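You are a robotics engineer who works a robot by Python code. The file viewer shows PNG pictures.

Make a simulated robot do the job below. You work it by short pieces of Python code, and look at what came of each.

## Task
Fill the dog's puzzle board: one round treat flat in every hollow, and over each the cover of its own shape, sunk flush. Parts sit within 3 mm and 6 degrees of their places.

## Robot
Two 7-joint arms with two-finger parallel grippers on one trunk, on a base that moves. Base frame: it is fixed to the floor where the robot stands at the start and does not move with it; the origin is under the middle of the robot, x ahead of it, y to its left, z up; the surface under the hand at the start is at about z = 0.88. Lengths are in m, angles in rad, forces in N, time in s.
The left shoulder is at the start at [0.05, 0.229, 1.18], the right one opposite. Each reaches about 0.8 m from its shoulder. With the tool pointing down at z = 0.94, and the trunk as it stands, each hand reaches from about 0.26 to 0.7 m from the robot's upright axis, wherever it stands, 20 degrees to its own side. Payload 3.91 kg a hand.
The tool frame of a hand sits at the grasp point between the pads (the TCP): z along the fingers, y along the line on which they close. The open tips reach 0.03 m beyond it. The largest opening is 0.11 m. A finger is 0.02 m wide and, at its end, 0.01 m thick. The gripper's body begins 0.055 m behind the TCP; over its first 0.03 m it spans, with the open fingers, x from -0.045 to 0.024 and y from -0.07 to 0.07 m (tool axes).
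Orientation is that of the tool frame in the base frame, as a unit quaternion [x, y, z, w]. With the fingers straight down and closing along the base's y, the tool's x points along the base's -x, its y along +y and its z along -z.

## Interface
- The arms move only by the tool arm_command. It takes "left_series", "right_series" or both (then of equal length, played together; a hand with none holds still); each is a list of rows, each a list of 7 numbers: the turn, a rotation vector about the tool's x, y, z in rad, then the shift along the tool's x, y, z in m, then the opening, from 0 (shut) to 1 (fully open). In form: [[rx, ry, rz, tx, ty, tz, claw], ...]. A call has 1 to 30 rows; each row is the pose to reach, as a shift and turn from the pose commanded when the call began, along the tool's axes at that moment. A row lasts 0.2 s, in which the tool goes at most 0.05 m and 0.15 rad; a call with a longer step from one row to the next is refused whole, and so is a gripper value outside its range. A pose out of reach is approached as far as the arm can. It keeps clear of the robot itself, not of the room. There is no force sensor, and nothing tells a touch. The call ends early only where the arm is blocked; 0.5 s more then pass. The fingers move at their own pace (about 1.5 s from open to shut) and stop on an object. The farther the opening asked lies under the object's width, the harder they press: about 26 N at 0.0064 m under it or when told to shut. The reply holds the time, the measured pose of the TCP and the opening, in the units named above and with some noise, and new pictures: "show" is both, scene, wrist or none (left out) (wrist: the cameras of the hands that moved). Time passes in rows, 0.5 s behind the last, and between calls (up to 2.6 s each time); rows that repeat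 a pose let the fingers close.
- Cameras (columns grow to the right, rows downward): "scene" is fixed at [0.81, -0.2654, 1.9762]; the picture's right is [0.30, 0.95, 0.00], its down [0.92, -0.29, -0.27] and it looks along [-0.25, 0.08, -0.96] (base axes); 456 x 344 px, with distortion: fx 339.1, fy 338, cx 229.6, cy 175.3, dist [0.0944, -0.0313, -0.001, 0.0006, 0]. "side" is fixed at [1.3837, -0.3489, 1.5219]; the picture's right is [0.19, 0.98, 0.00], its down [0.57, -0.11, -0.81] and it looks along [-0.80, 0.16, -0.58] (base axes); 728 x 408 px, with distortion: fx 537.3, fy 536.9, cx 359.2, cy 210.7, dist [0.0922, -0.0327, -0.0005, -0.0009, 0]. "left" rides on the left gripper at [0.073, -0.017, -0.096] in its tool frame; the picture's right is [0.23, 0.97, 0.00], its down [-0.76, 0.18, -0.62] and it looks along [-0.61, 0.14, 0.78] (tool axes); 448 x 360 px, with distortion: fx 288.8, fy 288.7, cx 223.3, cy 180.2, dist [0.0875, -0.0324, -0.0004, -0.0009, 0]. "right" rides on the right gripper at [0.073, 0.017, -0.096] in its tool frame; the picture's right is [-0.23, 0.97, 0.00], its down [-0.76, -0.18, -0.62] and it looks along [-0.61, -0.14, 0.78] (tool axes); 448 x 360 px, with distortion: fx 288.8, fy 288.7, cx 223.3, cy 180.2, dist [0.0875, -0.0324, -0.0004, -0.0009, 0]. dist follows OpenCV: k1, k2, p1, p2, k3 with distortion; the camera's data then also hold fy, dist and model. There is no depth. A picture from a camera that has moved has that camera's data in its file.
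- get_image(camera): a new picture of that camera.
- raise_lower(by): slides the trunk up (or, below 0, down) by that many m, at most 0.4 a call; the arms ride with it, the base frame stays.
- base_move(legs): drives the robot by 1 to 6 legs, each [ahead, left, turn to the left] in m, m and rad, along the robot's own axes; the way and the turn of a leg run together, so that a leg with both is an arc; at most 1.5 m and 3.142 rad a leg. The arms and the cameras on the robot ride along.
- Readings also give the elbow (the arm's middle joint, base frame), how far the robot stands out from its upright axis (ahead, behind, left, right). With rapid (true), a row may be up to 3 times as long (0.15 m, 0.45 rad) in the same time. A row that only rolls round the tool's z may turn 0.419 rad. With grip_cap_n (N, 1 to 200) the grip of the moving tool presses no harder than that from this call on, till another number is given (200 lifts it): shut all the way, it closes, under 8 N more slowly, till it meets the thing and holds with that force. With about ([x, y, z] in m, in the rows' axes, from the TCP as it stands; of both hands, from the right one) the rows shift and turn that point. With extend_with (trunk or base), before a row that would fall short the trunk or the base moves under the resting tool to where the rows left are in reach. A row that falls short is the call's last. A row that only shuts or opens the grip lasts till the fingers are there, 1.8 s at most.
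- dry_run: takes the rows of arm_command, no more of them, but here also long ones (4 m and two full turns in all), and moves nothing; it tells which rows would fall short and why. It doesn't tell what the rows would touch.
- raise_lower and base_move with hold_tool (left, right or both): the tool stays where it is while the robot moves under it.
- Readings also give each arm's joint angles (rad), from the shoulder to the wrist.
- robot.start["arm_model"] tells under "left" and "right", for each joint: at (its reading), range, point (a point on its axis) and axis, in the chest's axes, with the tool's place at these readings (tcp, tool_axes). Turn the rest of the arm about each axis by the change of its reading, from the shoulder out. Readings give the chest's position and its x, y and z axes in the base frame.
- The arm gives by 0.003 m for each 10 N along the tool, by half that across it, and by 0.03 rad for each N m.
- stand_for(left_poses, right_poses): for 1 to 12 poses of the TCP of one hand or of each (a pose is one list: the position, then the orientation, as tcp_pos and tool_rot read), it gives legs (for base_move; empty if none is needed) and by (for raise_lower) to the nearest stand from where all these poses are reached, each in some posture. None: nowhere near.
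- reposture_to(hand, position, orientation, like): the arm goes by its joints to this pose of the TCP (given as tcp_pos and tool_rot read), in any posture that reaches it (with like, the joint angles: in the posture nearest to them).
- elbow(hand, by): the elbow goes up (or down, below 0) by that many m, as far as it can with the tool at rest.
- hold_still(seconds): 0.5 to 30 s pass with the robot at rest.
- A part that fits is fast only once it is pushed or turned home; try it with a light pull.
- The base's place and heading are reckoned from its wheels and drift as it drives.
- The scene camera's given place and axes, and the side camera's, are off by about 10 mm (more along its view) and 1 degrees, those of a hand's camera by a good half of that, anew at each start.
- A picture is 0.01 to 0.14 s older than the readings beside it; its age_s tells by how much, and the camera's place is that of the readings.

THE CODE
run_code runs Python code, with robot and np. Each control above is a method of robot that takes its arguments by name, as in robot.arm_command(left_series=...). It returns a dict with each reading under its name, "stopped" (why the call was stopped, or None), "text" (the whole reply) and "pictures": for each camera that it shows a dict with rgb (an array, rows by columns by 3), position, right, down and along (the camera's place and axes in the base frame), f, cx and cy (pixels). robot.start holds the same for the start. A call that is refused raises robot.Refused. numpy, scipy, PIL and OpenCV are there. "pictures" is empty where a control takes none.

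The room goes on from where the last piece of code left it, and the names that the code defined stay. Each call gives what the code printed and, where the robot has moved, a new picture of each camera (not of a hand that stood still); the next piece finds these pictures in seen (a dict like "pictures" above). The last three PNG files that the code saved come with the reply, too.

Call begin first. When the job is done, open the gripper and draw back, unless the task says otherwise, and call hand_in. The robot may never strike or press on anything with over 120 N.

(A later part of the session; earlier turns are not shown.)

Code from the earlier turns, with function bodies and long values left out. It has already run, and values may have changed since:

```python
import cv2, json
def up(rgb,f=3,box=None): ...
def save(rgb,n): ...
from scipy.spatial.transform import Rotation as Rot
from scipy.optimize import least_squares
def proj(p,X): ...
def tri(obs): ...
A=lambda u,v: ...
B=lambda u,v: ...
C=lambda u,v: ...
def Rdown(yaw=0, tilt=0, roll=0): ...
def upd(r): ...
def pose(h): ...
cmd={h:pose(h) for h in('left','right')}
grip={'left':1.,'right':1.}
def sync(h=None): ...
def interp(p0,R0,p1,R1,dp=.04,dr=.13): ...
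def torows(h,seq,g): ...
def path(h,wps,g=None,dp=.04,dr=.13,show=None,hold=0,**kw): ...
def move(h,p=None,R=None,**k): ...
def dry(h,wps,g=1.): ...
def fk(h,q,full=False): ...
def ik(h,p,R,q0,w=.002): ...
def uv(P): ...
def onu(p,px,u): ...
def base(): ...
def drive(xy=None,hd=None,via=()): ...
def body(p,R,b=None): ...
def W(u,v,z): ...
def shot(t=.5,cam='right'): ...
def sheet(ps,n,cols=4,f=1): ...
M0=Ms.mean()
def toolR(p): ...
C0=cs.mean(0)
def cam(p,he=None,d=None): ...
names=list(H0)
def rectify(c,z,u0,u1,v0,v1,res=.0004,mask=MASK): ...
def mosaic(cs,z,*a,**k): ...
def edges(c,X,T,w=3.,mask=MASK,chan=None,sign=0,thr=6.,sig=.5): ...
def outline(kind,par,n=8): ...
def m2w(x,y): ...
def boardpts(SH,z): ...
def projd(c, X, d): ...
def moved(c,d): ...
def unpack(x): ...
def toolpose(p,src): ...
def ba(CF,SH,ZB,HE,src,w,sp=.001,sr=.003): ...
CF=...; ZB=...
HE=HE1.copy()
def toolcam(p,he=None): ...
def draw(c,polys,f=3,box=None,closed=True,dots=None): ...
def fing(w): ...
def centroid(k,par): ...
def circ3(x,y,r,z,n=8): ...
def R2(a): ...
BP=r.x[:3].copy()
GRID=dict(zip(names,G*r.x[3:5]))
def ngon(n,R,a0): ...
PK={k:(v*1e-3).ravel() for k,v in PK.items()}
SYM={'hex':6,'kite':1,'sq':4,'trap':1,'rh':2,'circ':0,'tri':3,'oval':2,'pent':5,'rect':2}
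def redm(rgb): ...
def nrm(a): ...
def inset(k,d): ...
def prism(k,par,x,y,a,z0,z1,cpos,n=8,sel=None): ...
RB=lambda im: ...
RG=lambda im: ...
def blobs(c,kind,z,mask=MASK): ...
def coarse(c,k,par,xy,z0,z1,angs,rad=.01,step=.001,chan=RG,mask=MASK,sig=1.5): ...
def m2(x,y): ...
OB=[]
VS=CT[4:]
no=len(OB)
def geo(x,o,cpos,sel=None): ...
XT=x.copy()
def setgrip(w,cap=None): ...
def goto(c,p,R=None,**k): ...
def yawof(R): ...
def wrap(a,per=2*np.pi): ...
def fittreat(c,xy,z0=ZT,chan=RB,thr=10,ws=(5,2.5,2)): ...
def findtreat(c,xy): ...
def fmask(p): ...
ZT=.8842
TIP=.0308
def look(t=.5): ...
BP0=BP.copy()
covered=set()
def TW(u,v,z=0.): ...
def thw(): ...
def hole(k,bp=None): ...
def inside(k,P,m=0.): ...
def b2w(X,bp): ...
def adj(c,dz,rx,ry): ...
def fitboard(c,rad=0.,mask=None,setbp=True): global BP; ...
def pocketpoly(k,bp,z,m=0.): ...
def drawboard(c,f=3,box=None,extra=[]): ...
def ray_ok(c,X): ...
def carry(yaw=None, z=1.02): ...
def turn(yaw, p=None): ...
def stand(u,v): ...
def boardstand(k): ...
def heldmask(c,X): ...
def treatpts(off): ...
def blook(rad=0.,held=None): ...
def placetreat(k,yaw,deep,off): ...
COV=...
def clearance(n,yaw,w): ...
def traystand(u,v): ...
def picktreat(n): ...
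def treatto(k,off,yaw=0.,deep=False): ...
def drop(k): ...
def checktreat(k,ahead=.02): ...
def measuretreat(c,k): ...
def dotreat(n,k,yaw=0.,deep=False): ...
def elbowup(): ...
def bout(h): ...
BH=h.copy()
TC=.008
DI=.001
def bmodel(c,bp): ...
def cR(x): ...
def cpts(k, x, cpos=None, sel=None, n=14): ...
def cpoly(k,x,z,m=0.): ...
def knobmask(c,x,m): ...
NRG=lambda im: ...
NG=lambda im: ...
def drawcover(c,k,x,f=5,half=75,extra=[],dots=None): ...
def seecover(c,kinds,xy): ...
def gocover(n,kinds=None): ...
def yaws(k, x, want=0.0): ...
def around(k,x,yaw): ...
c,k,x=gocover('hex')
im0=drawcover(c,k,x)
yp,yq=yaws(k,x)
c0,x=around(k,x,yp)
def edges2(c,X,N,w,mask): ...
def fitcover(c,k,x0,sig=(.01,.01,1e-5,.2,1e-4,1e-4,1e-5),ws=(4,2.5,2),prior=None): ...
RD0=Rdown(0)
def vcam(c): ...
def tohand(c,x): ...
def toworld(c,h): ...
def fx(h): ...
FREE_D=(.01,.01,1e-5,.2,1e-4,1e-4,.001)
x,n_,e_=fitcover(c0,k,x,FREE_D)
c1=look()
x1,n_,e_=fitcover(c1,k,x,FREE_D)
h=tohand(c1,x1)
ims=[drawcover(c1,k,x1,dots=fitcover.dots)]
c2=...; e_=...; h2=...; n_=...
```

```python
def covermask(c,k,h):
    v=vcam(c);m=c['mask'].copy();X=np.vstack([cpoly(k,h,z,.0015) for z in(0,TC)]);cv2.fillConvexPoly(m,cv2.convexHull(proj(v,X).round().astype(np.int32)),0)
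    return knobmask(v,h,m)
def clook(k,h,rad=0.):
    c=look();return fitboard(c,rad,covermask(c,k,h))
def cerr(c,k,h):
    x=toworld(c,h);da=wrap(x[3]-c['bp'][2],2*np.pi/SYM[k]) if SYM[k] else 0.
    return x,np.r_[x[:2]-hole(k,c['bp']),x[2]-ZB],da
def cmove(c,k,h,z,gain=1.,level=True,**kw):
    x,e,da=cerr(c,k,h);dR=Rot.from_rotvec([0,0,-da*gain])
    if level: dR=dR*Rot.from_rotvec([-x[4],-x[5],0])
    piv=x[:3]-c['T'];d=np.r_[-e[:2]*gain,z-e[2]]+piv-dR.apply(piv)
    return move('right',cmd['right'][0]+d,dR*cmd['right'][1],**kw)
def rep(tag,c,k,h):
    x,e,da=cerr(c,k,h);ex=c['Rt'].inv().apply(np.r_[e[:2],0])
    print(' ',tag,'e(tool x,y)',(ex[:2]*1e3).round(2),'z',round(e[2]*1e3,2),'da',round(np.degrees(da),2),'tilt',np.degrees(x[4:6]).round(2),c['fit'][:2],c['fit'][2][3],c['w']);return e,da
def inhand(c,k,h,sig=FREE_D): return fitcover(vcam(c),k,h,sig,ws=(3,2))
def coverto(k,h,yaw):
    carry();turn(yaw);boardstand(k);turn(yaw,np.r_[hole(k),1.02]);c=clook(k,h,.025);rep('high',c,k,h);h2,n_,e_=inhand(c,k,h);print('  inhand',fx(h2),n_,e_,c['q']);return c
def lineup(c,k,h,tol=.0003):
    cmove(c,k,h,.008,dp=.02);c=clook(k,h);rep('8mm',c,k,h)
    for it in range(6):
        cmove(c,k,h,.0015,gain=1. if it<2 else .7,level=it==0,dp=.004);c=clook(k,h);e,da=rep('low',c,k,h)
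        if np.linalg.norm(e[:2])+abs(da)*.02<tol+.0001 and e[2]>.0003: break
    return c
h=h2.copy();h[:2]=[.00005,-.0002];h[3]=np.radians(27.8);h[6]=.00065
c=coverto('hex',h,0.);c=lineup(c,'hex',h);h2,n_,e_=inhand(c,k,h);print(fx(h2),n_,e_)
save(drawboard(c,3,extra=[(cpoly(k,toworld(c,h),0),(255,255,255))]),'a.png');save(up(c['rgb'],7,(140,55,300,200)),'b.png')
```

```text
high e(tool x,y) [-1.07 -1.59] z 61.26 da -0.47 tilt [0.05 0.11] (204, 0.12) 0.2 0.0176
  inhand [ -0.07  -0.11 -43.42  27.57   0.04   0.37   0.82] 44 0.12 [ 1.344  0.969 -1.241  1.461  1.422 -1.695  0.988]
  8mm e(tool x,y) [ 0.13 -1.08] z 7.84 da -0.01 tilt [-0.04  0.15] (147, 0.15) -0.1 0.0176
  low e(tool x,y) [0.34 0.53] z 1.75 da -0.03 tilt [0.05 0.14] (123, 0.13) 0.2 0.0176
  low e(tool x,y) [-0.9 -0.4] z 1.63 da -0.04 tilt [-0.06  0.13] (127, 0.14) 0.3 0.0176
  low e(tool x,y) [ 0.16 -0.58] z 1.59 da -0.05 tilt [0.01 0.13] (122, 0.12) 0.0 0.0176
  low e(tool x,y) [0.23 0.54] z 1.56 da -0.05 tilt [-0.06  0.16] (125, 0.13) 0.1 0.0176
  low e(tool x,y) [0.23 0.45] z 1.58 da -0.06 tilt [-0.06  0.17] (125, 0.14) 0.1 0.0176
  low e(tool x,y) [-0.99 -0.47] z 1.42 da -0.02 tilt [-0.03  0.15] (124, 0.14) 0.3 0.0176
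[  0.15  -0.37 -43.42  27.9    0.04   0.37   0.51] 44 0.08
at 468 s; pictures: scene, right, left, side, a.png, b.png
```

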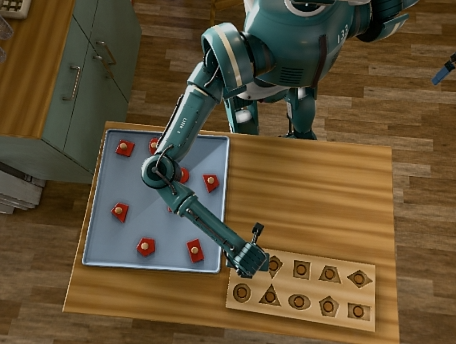

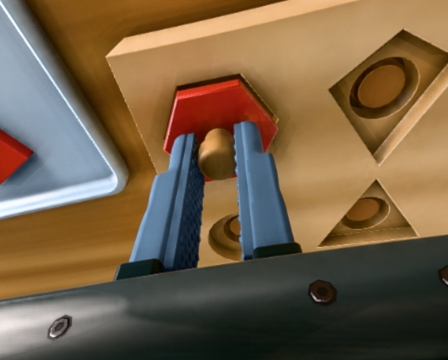

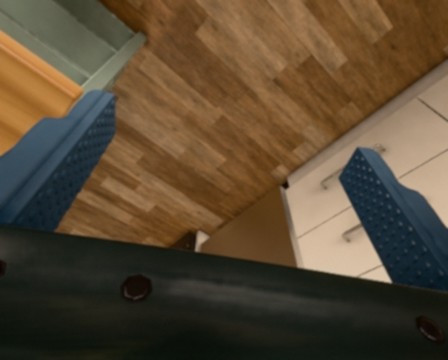

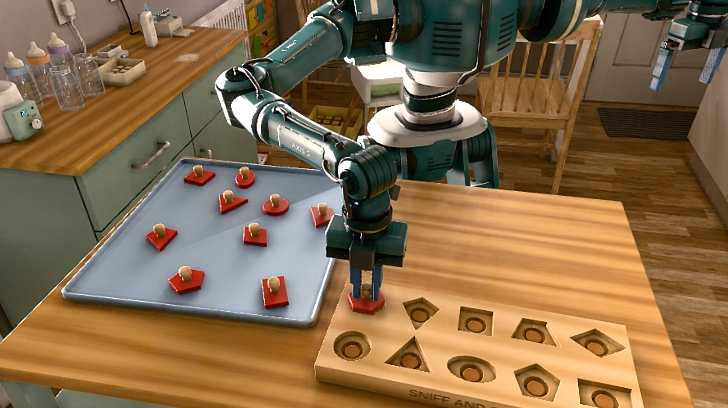

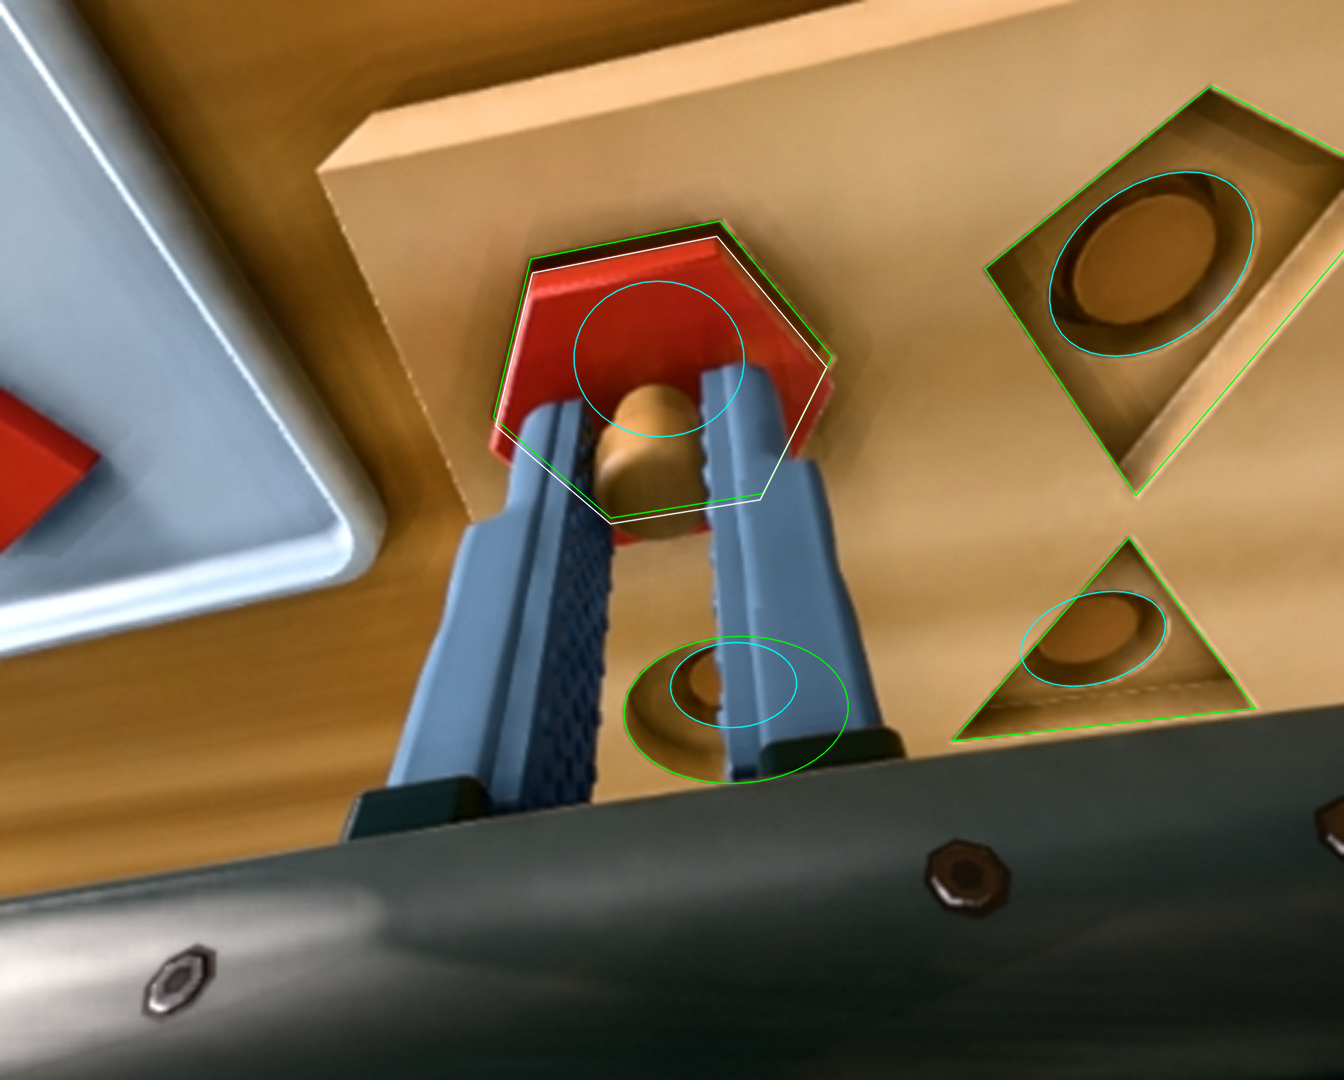

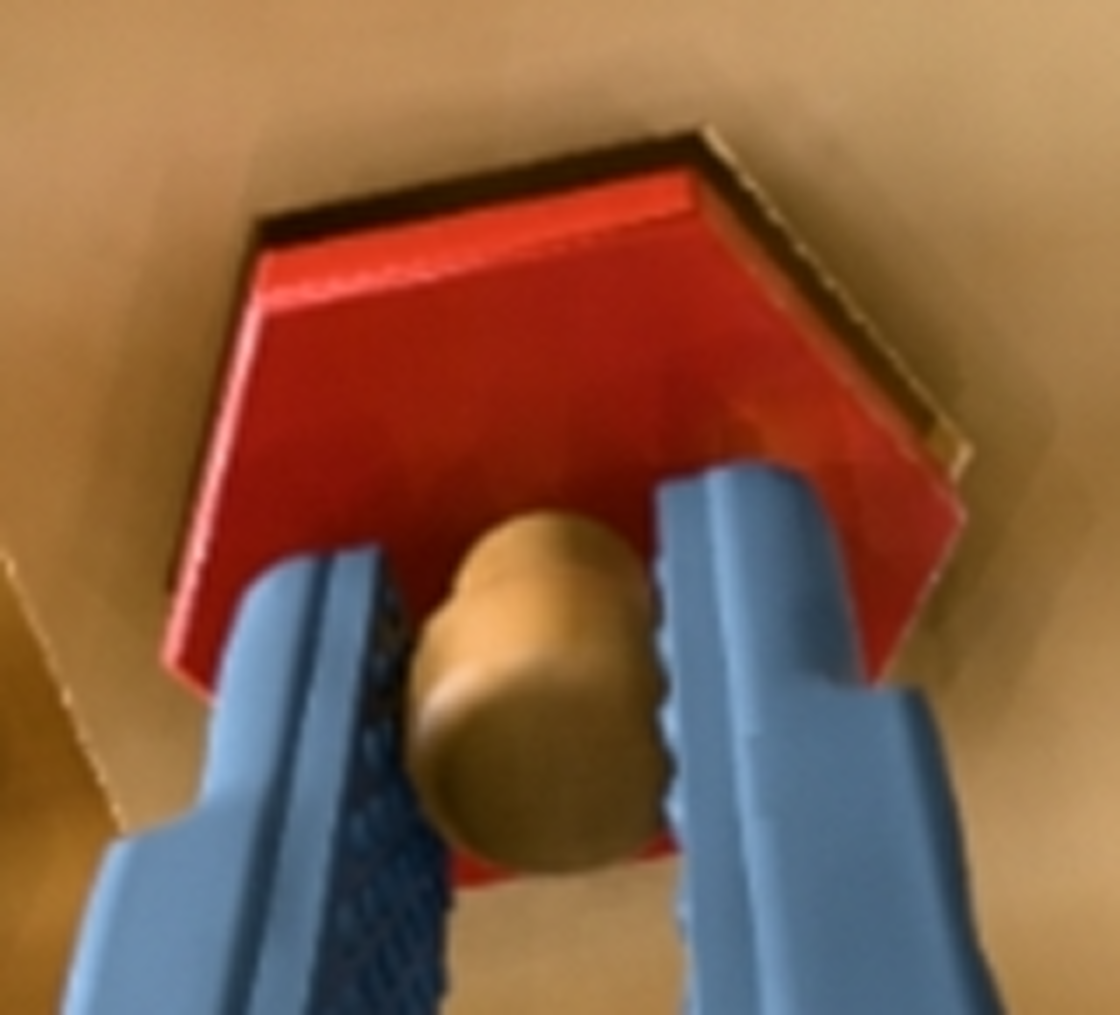

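```python
k='hex';move('right',cmd['right'][0]+[0,0,.002]);P0=cmd['right'][0].copy();Rq=cmd['right'][1]
def test(d,**kw):
    move('right',P0+Rq.apply(np.array(d)*1e-3*[1,1,-1]),**kw);c=clook(k,h);x,e,da=cerr(c,k,h);ex=c['Rt'].inv().apply(np.r_[e[:2],0])
    print(d,np.r_[ex[:2]*1e3,e[2]*1e3].round(2),c['q'],c['chest'])
for d in([0,0,0],[0,.3,0],[0,.6,0],[0,.9,0],[0,1.2,0],[0,.9,0],[0,.6,0],[0,.3,0],[0,0,0],[.3,0,0],[.6,0,0],[.9,0,0],[1.2,0,0],[.9,0,0],[.6,0,0],[.3,0,0],[0,0,0],[0,0,3],[0,0,1.5],[0,0,0],[0,0,-1.5]): test(d)
```

```text
[0, 0, 0] [-0.9  -0.37  3.25] [ 1.264  0.96  -1.299  1.44   1.391 -1.564  0.976] [0.2362 0.0806 1.2097]
[0, 0.3, 0] [-0.88 -0.28  3.3 ] [ 1.264  0.96  -1.299  1.44   1.391 -1.564  0.976] [0.2362 0.0806 1.2097]
[0, 0.6, 0] [-0.93 -0.35  3.29] [ 1.264  0.96  -1.299  1.44   1.391 -1.564  0.976] [0.2362 0.0806 1.2097]
[0, 0.9, 0] [-0.74  0.65  3.46] [ 1.264  0.958 -1.299  1.438  1.391 -1.564  0.977] [0.2362 0.0806 1.2097]
[0, 1.2, 0] [-0.72  0.62  3.42] [ 1.264  0.958 -1.299  1.438  1.391 -1.564  0.977] [0.2362 0.0806 1.2097]
[0, 0.9, 0] [-0.73  0.6   3.42] [ 1.264  0.958 -1.299  1.438  1.391 -1.564  0.977] [0.2362 0.0806 1.2097]
[0, 0.6, 0] [-0.72  0.61  3.43] [ 1.264  0.958 -1.299  1.438  1.391 -1.564  0.977] [0.2362 0.0806 1.2097]
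[0, 0.3, 0] [-0.81 -0.34  3.29] [ 1.262  0.96  -1.299  1.44   1.391 -1.564  0.976] [0.2362 0.0806 1.2097]
[0, 0, 0] [-0.88 -0.32  3.31] [ 1.262  0.96  -1.299  1.44   1.391 -1.564  0.976] [0.2362 0.0806 1.2097]
[0.3, 0, 0] [-0.84 -0.28  3.34] [ 1.262  0.96  -1.299  1.44   1.391 -1.564  0.976] [0.2362 0.0806 1.2097]
[0.6, 0, 0] [ 0.06 -0.45  3.2 ] [ 1.262  0.962 -1.299  1.445  1.391 -1.564  0.979] [0.2362 0.0806 1.2097]
[0.9, 0, 0] [ 0.1  -0.37  3.26] [ 1.262  0.962 -1.299  1.445  1.391 -1.564  0.979] [0.2362 0.0806 1.2097]
[1.2, 0, 0] [ 0.14 -0.36  3.33] [ 1.262  0.962 -1.299  1.445  1.391 -1.564  0.979] [0.2362 0.0806 1.2097]
[0.9, 0, 0] [ 0.09 -0.37  3.24] [ 1.262  0.962 -1.299  1.445  1.391 -1.564  0.979] [0.2362 0.0806 1.2097]
[0.6, 0, 0] [ 0.1  -0.37  3.26] [ 1.262  0.962 -1.299  1.445  1.391 -1.564  0.979] [0.2362 0.0806 1.2097]
[0.3, 0, 0] [ 0.12 -0.37  3.29] [ 1.262  0.962 -1.299  1.445  1.391 -1.564  0.979] [0.2362 0.0806 1.2097]
[0, 0, 0] [-0.87 -0.19  3.28] [ 1.262  0.96  -1.299  1.438  1.391 -1.564  0.976] [0.2362 0.0806 1.2097]
[0, 0, 3] [-1.07 -0.3   6.26] [ 1.267  0.96  -1.295  1.44   1.393 -1.571  0.976] [0.2362 0.0806 1.2097]
[0, 0, 1.5] [-1.19 -0.29  4.96] [ 1.265  0.96  -1.297  1.44   1.391 -1.569  0.976] [0.2362 0.0806 1.2097]
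[0, 0, 0] [-0.96 -0.1   3.66] [ 1.262  0.958 -1.297  1.438  1.389 -1.566  0.976] [0.2362 0.0806 1.2097]
[0, 0, -1.5] [-0.97 -0.1   2.45] [ 1.26   0.958 -1.297  1.438  1.389 -1.564  0.976] [0.2362 0.0806 1.2097]
at 487 s; pictures: scene, side
```

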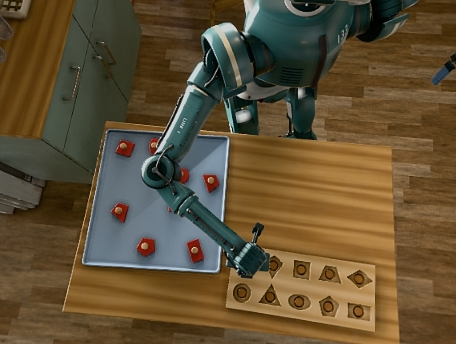

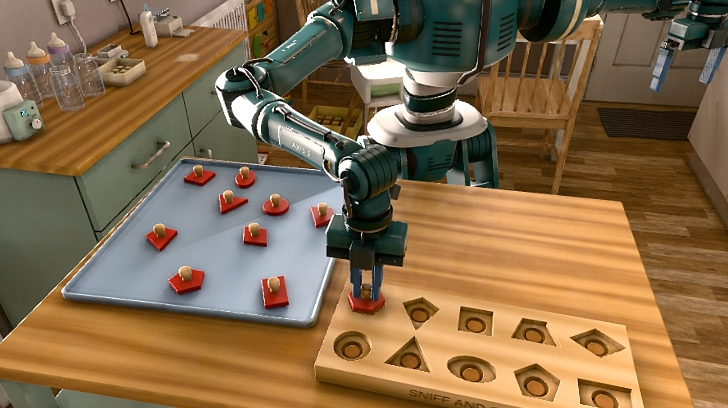

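```python
def wristnudge(d):
    # shift the held cover by d (xy) through a small turn about the wrist centre
    p,R=cmd['right'];wc=p+R.apply([0,0,-.19]);L=.19+.044
    dR=Rot.from_rotvec(np.array([d[1],-d[0],0])/L)
    return move('right',wc+dR.apply(p-wc),dR*R)
def fine(c,k,h,zh=.001,tol=.00028,n=10):
    for it in range(n):
        x,e,da=cerr(c,k,h)
        if np.linalg.norm(e[:2])<tol and abs(da)<.005 and .0002<e[2]<zh+.0008: return c,True
        if np.linalg.norm(e[:2])>.0012 or abs(da)>.005 or not .0002<e[2]<zh+.0008: cmove(c,k,h,zh,gain=1. if np.linalg.norm(e[:2])>.0012 or abs(da)>.005 else 0.,level=False,dp=.004)
        else: wristnudge(-e[:2]*.8)
        c=clook(k,h);rep('fine',c,k,h)
    return c,False
def sink(c,k,h,dz):
    move('right',cmd['right'][0]-[0,0,dz],dp=.001);c=clook(k,h);e,da=rep('sink',c,k,h);return c,e
c=clook(k,h);c,ok=fine(c,k,h);print(ok);cA=c
if ok:
    c,e=sink(c,k,h,cerr(c,k,h)[1][2]+.002)
save(np.hstack([up(q['rgb'],6,(145,55,295,200)) for q in(cA,c)]),'a.png')
```

```text
fine e(tool x,y) [-0.98 -0.04] z 0.44 da -0.04 tilt [-0.04  0.22] (123, 0.15) 0.0 0.0176
  fine e(tool x,y) [ 0.06 -0.2 ] z 0.38 da -0.04 tilt [-0.01  0.18] (120, 0.12) -0.3 0.0176
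True
  sink e(tool x,y) [ 0.04 -0.2 ] z -1.88 da -0.04 tilt [-0.08  0.17] (118, 0.13) 0.1 0.0176
at 491 s; pictures: scene, right, side, a.png
```

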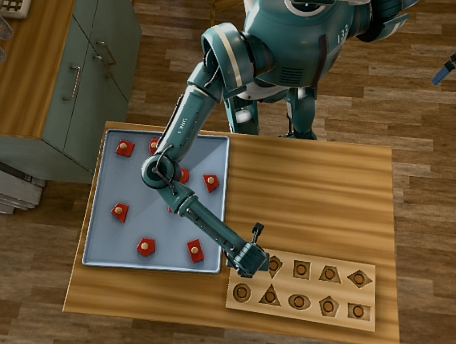

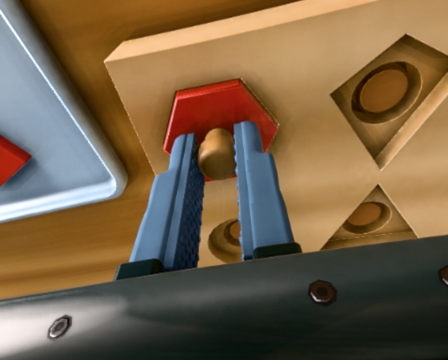

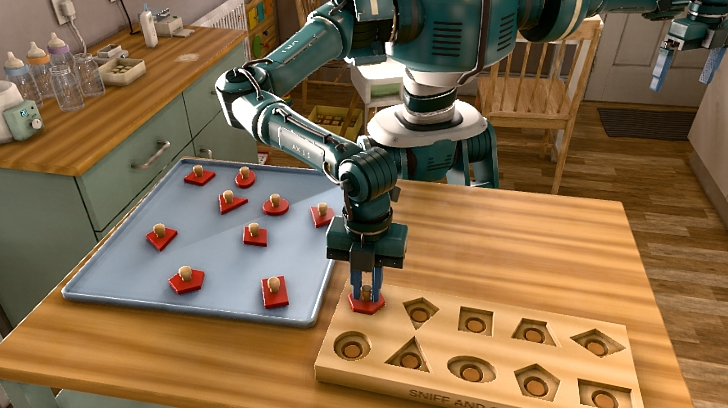

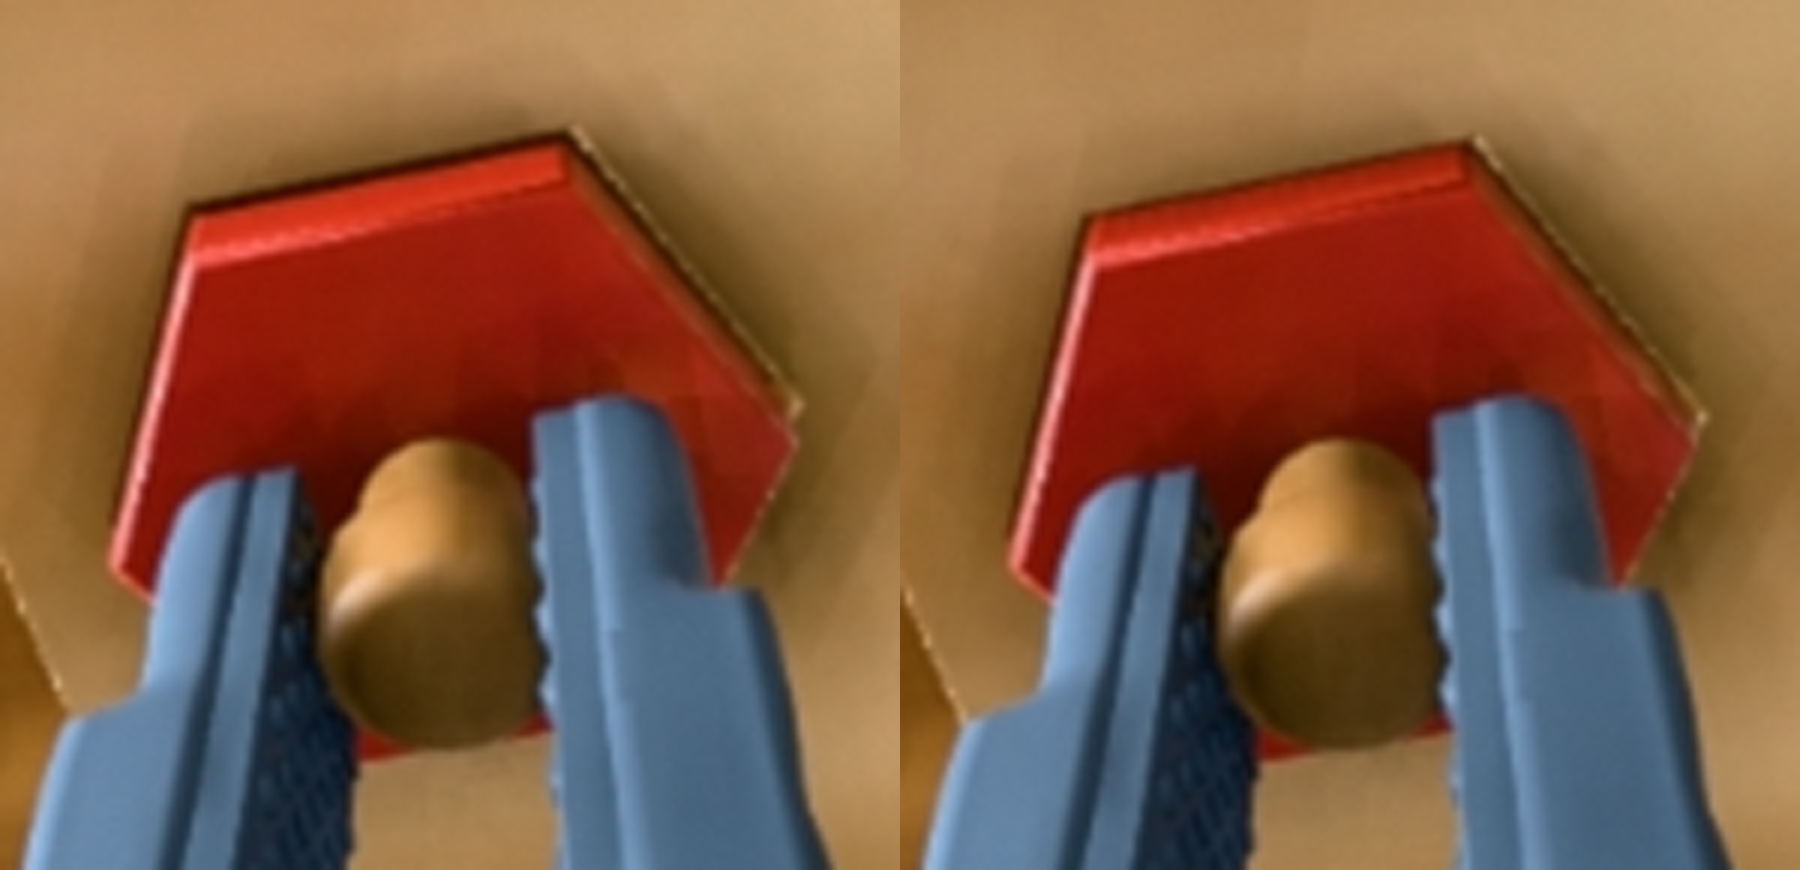

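```python
c,e=sink(c,k,h,.0035);cB=c
c,e=sink(c,k,h,e[2]+.009);cC=c
setgrip(.030);cD=look()
move('right',cmd['right'][0]+[0,0,.03],dp=.01)
def seatcheck(k):
    Rg=cmd['right'][1];move('right',np.r_[hole(k)+Rg.apply([-.005,0,0])[:2],ZB+TIP+.06]);c=look();covered.add(k);c=fitboard(c)
    return c
c=seatcheck(k);print(c['fit'])
x=np.r_[hole(k),ZB-.009,BP[2],0,0,.0007];p=proj(c,x[:3])[0].astype(int);bx=(p[0]-75,max(0,p[1]-60),p[0]+75,max(0,p[1]-60)+145)
sheet([up(q['rgb'],5,(145,55,295,200)) for q in(cB,cC,cD)]+[up(c['rgb'],5,bx)],'a.png',2)
D=robot.get_image(camera='side')['pictures']['side'];save(up(D['rgb'],8,(325,260,445,340)),'b.png')
```

```text
sink e(tool x,y) [ 0.12 -0.24] z -5.5 da -0.05 tilt [-0.04  0.18] (108, 0.12) -0.5 0.0176
  sink e(tool x,y) [ 0.03 -0.28] z -8.21 da -0.05 tilt [0.01 0.18] (104, 0.1) -0.2 0.0176
(198, 0.13, [0.1, -0.3, -0.7, -0.2, -0.6, 0.7])
at 497 s; pictures: scene, right, side, a.png, b.png
```

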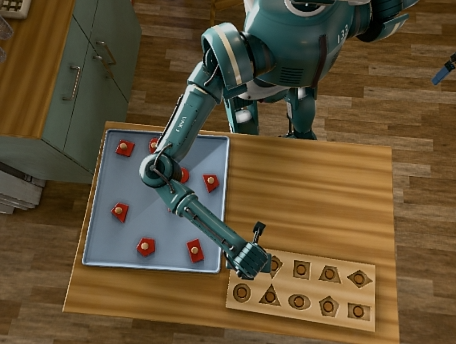

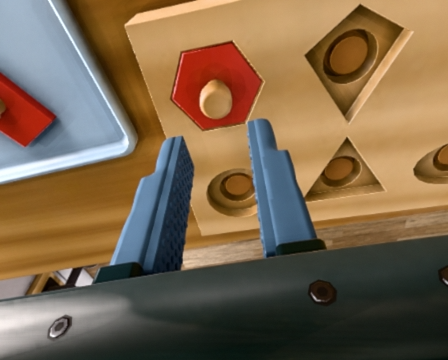

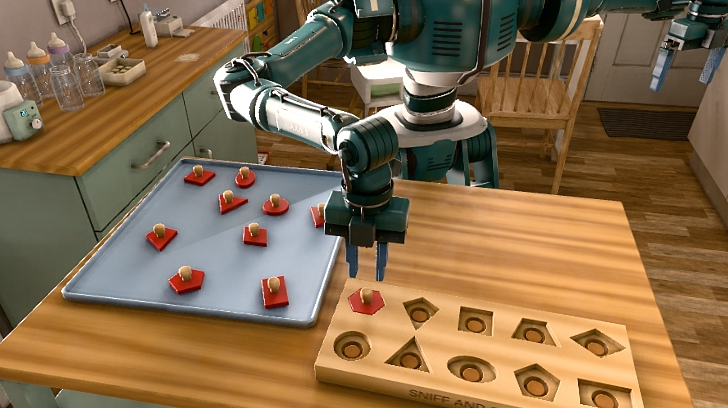

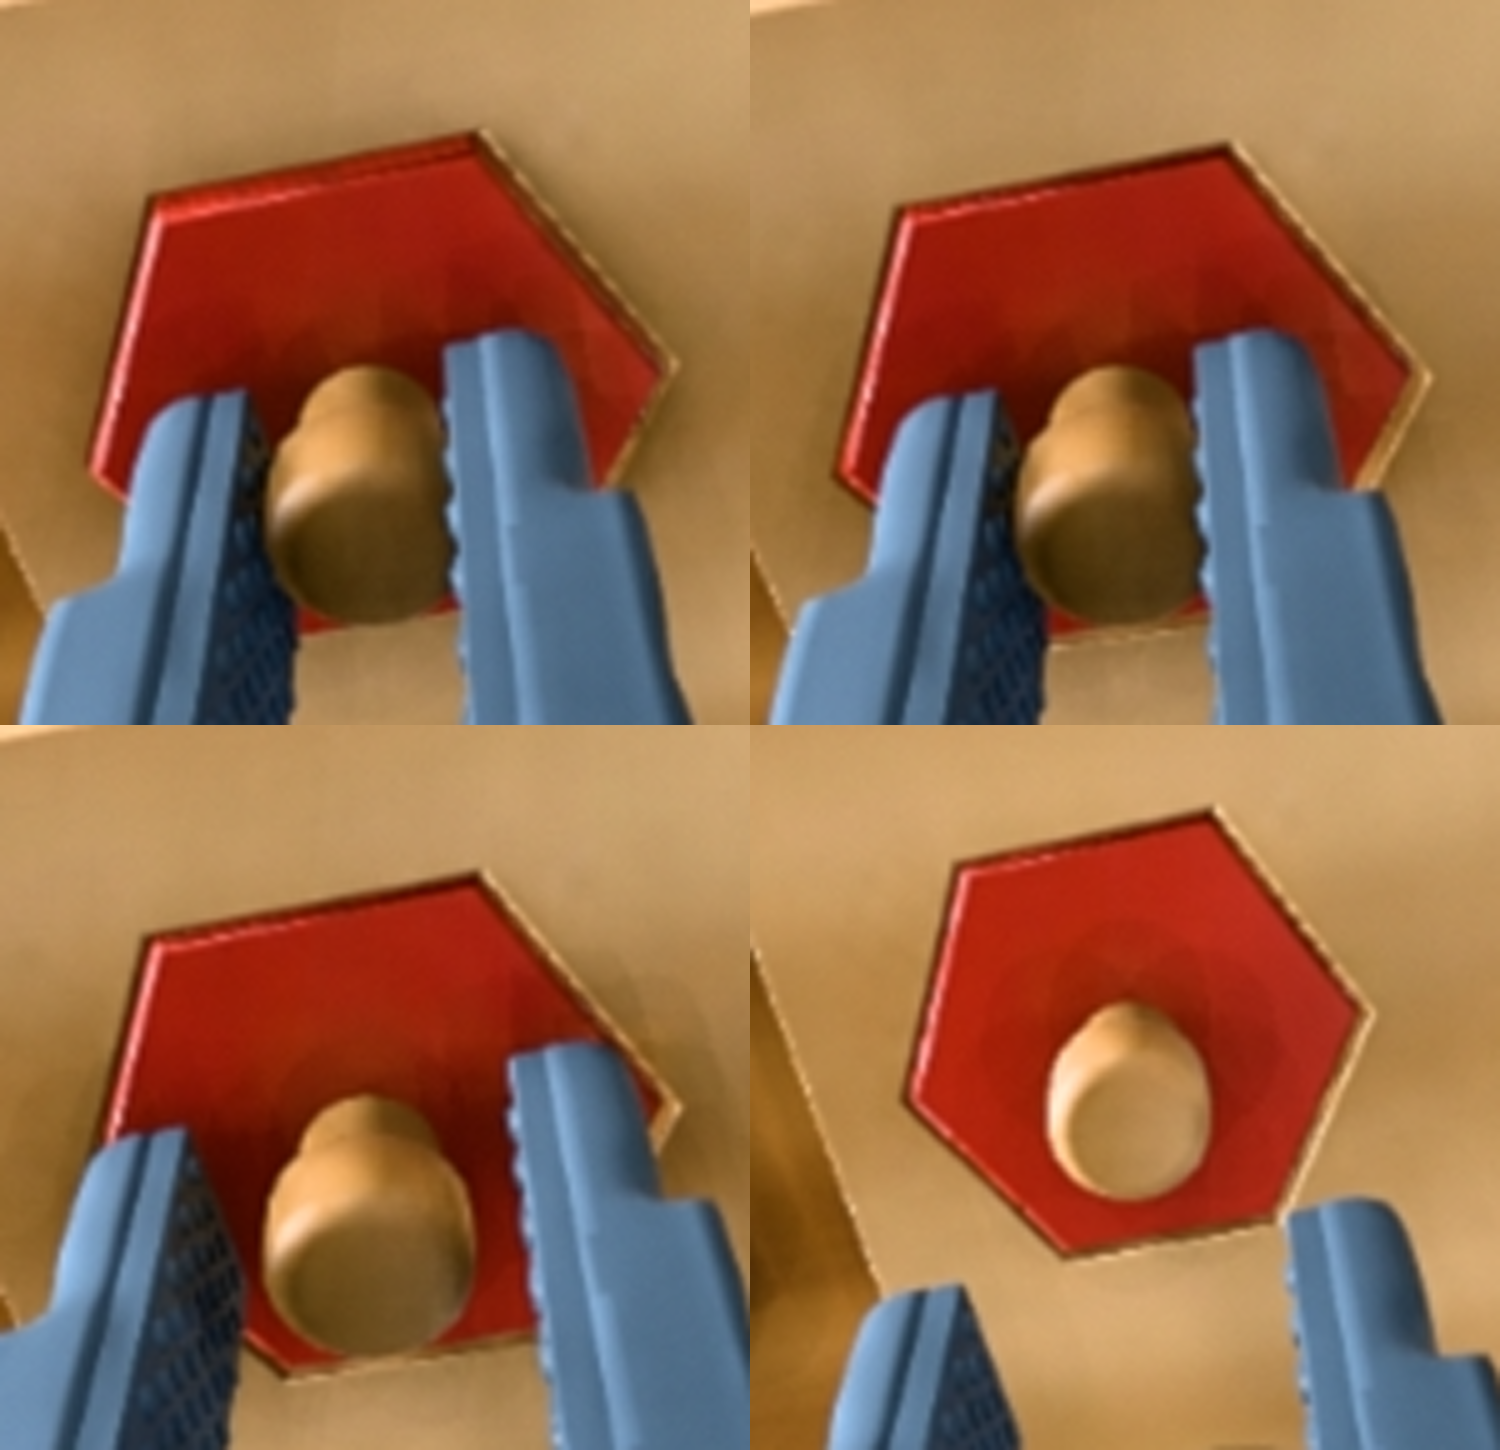

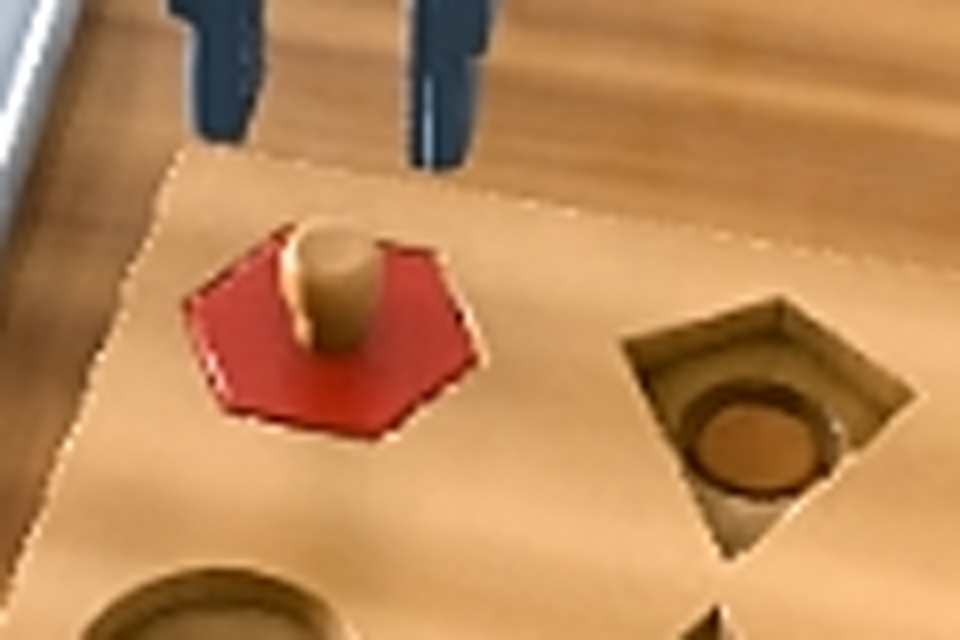

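```python
def bmodel(c,bp):
    cp=np.r_[(c['position'][:2]-bp[:2])@R2(bp[2]),c['position'][2]];Xs=[];Ns=[];lab=[]
    P,N=bout(BH);v=((cp[:2]-P)*N).sum(1)<0;Xs.append(np.c_[P,np.full(len(P),ZB)][v]);Ns.append(N[v]);lab+=['edge']*int(v.sum())
    for k in names:
        if k in covered:
            P,N=outline(k,PK[k],5);v=((cp[:2]-GRID[k]-P)*N).sum(1)>-.01   # rims that face the camera: wood against the dark gap
            Xs.append(np.c_[P+GRID[k],np.full(len(P),ZB)][v]);Ns.append(N[v]);lab+=[k+'c']*int(v.sum());continue
        P,N=outline(k,PK[k],8);Xs.append(np.c_[P+GRID[k],np.full(len(P),ZB)]);Ns.append(N);lab+=[k]*len(P)
        P,N=outline('circ',[0,0,.0156],6);Q=P+(cp[:2]-GRID[k]-P)*(.009/(cp[2]-ZB+.009));v=inside(k,Q,.002)
        Xs.append(np.c_[P+GRID[k],np.full(len(P),ZB-.009)][v]);Ns.append(N[v]);lab+=[k+'o']*int(v.sum())
    return np.vstack(Xs),np.vstack(Ns),np.array(lab)
def stem(c,h,r,free):
    v=vcam(c);x=np.r_[h[:2],r];t=np.radians(np.linspace(135,215,15));N=np.c_[np.cos(t),np.sin(t),0*t]
    pts=lambda x:N*x[2]+[x[0],x[1],h[2]+TC]
    for w in(4,2):
        i,a,n,g=edges(v,pts(x),N,w,mask=c['mask'],chan=lambda im:im[...,1],sign=-1,thr=4)
        def f(y): z=x.copy();z[free]=y[0];return ((proj(v,pts(z)[i])-a)*n).sum(1)
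        x[free]=least_squares(f,[x[free]],loss='cauchy',f_scale=.5,x_scale=.001).x[0]
    return x[free]
HEXH=h.copy();print([round(stem(q,h,.0065,2)*1e3,2) for q in(c1,c2,cA,cB,cC)]);RS=np.mean([stem(q,h,.0065,2) for q in(c1,c2,cA,cB,cC)])
SIGH=(.01,.0004,1e-5,.2,1e-4,1e-4,.0002)
def grab(k,c0,x):
    setgrip(0,15);c1=look();x[6]=.00065;x1,n_,e_=fitcover(c1,k,x,(.01,.01,1e-5,.2,1e-4,1e-4,.0002));h=tohand(c1,x1);print('  shut',fx(h),n_,e_,c1['w'],'stem x',round(stem(c1,h,RS,0)*1e3,2));hs=[]
    h[4:6]=np.clip(h[4:6],-.004,.004);pr=h.copy();pr[1]=-.0002;pr[6]=.00065
    for dz in(.012,.02):
        move('right',cmd['right'][0]+[0,0,dz],dp=.008);c2=look();h2,n_,e_=fitcover(vcam(c2),k,h,SIGH,prior=pr);sx=stem(c2,h2,RS,0);print('  up',fx(h2),n_,e_,c2['w'],'stem x',round(sx*1e3,2));hs.append(np.r_[h2,sx])
    assert .015<c2['w']<.021
    m=np.mean(hs,0);h=m[:7].copy();h[0]=.6*m[0]+.4*m[7]
    return h,c2,drawcover(vcam(c2),k,h2,dots=fitcover.dots)
del COV['hex']
c,k,x=gocover('q1',['kite','trap']);im0=drawcover(c,k,x);yp,yq=yaws(k,x);print(k,yp,yq);save(im0,'a.png')
```

```text
[np.float64(6.86), np.float64(6.86), np.float64(6.86), np.float64(6.85), np.float64(6.85)]
 seen [('trap', np.float64(5.15), 53, 0.25), ('kite', np.float64(3.46), 23, 0.22)] [-0.9 -3.3]
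trap -1.0843948619338244 0.0
at 504 s; pictures: scene, right, left, side, a.png
```

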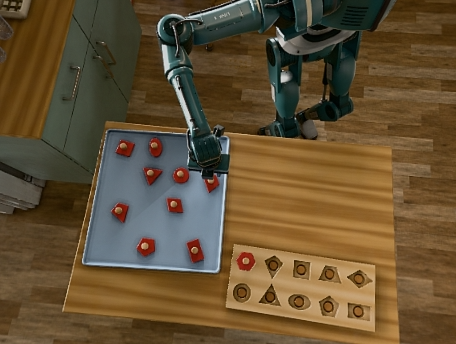

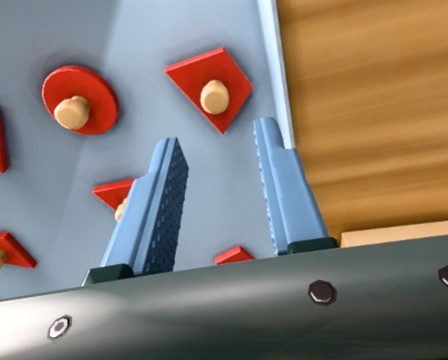

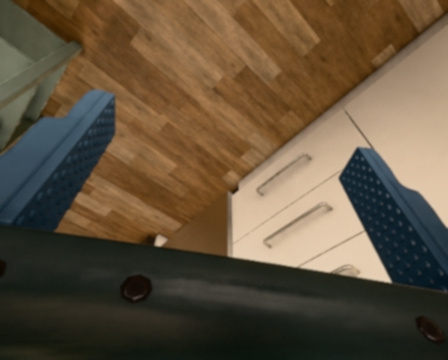

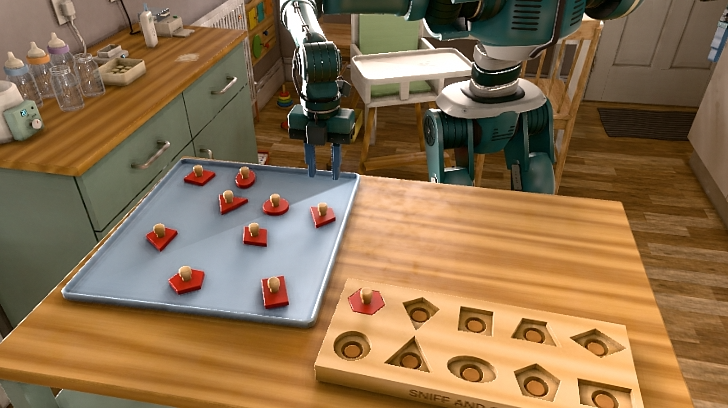

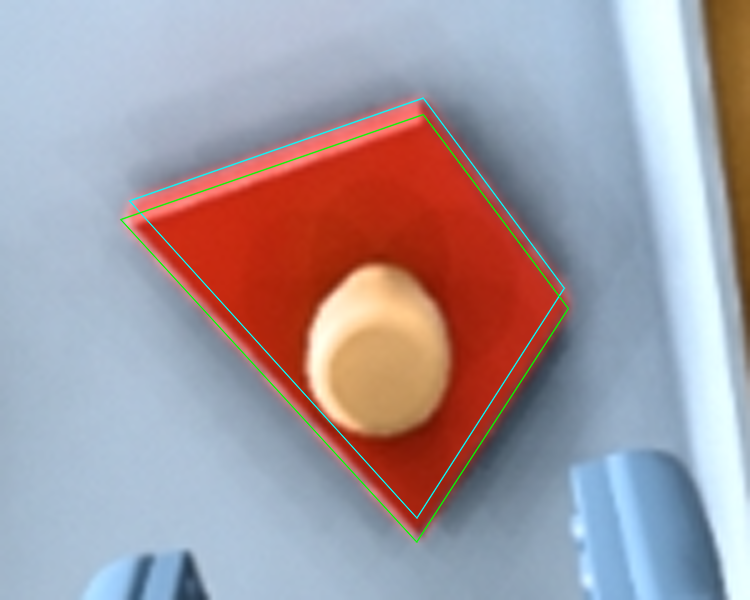

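```python
def lineup(c,k,h):
    cmove(c,k,h,.008,dp=.02);c=clook(k,h);rep('8mm',c,k,h)
    cmove(c,k,h,.0012,dp=.004);c=clook(k,h);rep('low',c,k,h)
    return fine(c,k,h)
def insert(c,k,h):
    s0=stem(c,h,RS,0);views=[c]
    for goal in(-.002,-.0052,-.0088):
        z=cerr(c,k,h)[1][2];c,e=sink(c,k,h,z-goal);ds=stem(c,h,RS,0)-s0;views.append(c);print('   knob shift',round(ds*1e3,2))
        if goal>-.008 and (abs(ds)>.0005 or e[2]>goal+.0014):
            print('   seems to rest on the rim');return c,False,views
    return c,(e[2]<-.0072 and abs(ds)<.001),views
def release(k):
    setgrip(.030);upd(robot.hold_still(seconds=.5));move('right',cmd['right'][0]+[0,0,.03],dp=.01);c=seatcheck(k);print('  after',c['fit'])
    p=proj(c,np.r_[hole(k),ZB])[0].astype(int);y0=max(0,p[1]-65);return up(c['rgb'],4,(p[0]-85,y0,p[0]+85,y0+150))
def crop(q): return up(q['rgb'],4,(135,50,305,200))
c0,x=around(k,x,yp);h,c2,im=grab(k,c0,x);del COV['q1']
c=coverto(k,h,yq);c,ok=lineup(c,k,h);print(ok);save(im,'a.png');save(up(c['rgb'],6,(135,50,305,200)),'b.png')
```

```text
around [ 0.6 -0.4] 12.9 3.02 26 0.1
  shut [  0.8   -0.49 -43.89  88.07   0.     0.01   0.74] 29 0.09 0.0174 stem x 0.59
  up [  0.82  -0.36 -43.89  88.04   0.     0.01   0.67] 30 0.08 0.0174 stem x 0.58
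  up [  0.87  -0.32 -43.89  88.     0.     0.01   0.64] 30 0.04 0.0174 stem x 0.58
  high e(tool x,y) [-3.17 -0.56] z 62.17 da -0.29 tilt [ 0.15 -0.11] (360, 0.12) 0.2 0.0174
  inhand [  0.33  -0.09 -43.89  87.94   0.     0.01   1.08] 29 0.1 [ 1.234  0.906 -1.045  1.389  1.319 -1.777  0.93 ]
  8mm e(tool x,y) [1.08 0.4 ] z 8.03 da 0.24 tilt [-0.33  0.05] (252, 0.15) -0.4 0.0174
  low e(tool x,y) [-0.07 -0.33] z 1.29 da 0.16 tilt [ 0.14 -0.08] (222, 0.15) -0.6 0.0174
  fine e(tool x,y) [-0.11 -0.25] z 1.41 da 0.17 tilt [ 0.14 -0.09] (220, 0.15) -0.6 0.0174
True
at 526 s; pictures: scene, right, left, side, a.png, b.png
```

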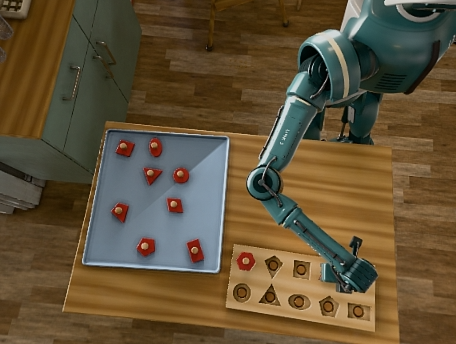

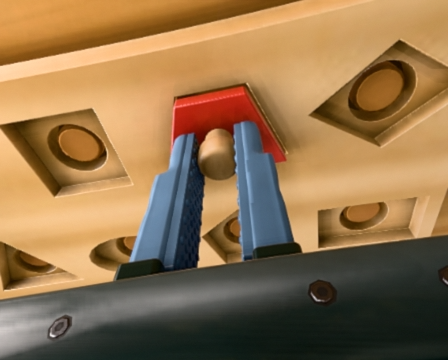

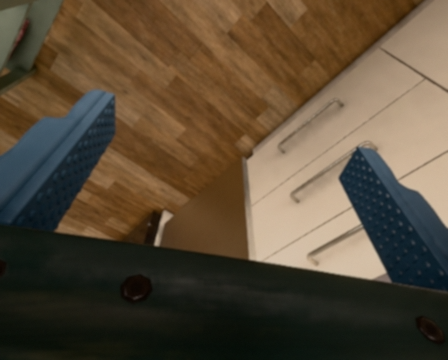

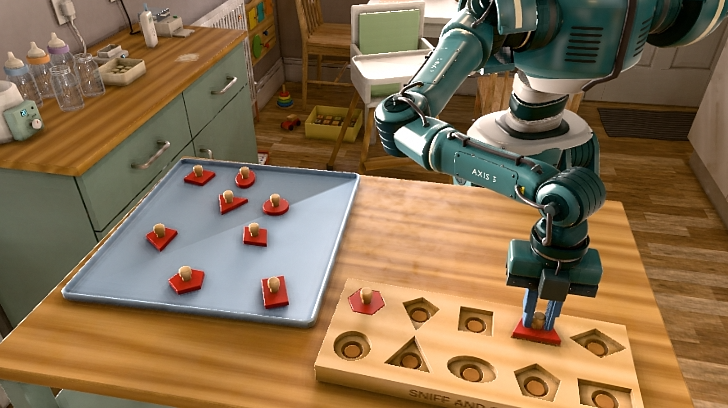

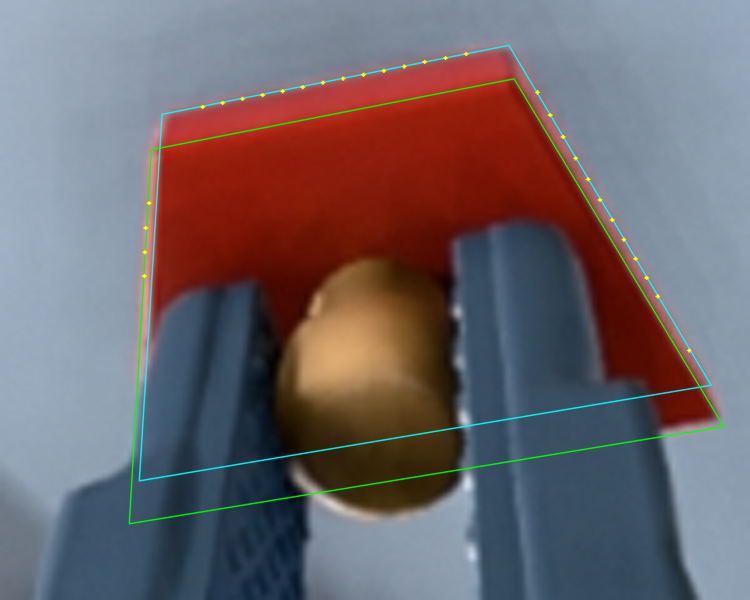

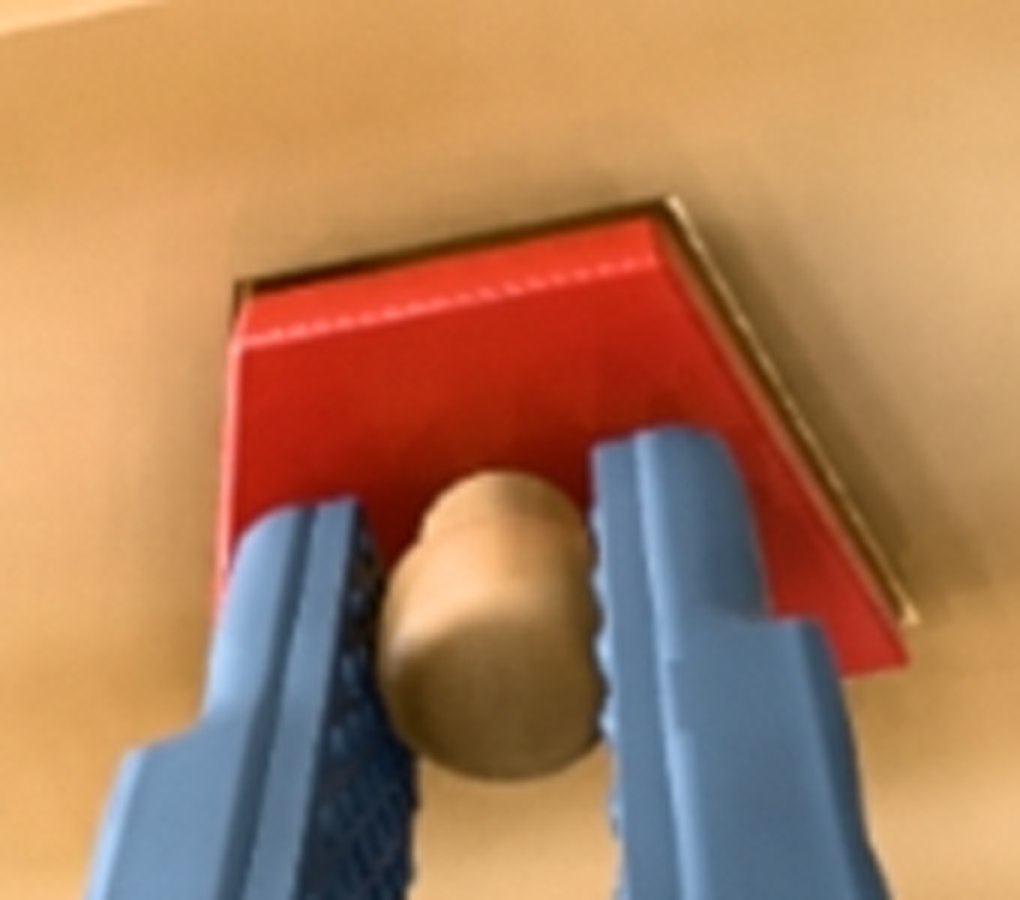

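```python
c,ok,views=insert(c,k,h);ims=[crop(v) for v in views[1:]]
if ok: ims.append(release(k))
print(ok);sheet(ims,'a.png',2)
```

```text
sink e(tool x,y) [-1.03 -0.18] z -2.02 da 0.16 tilt [ 0.11 -0.12] (215, 0.17) -0.1 0.0174
   knob shift 0.0
  sink e(tool x,y) [-0.92 -0.06] z -4.73 da 0.19 tilt [ 0.15 -0.13] (201, 0.19) -0.5 0.0174
   knob shift 0.0
  sink e(tool x,y) [-0.36 -0.16] z -8.84 da 0.16 tilt [ 0.12 -0.07] (190, 0.17) -0.2 0.0174
   knob shift 0.0
  after (322, 0.13, [-0.2, -0.5, -1.0, 0.1, -0.3, 0.4])
True
at 534 s; pictures: scene, right, side, a.png
```

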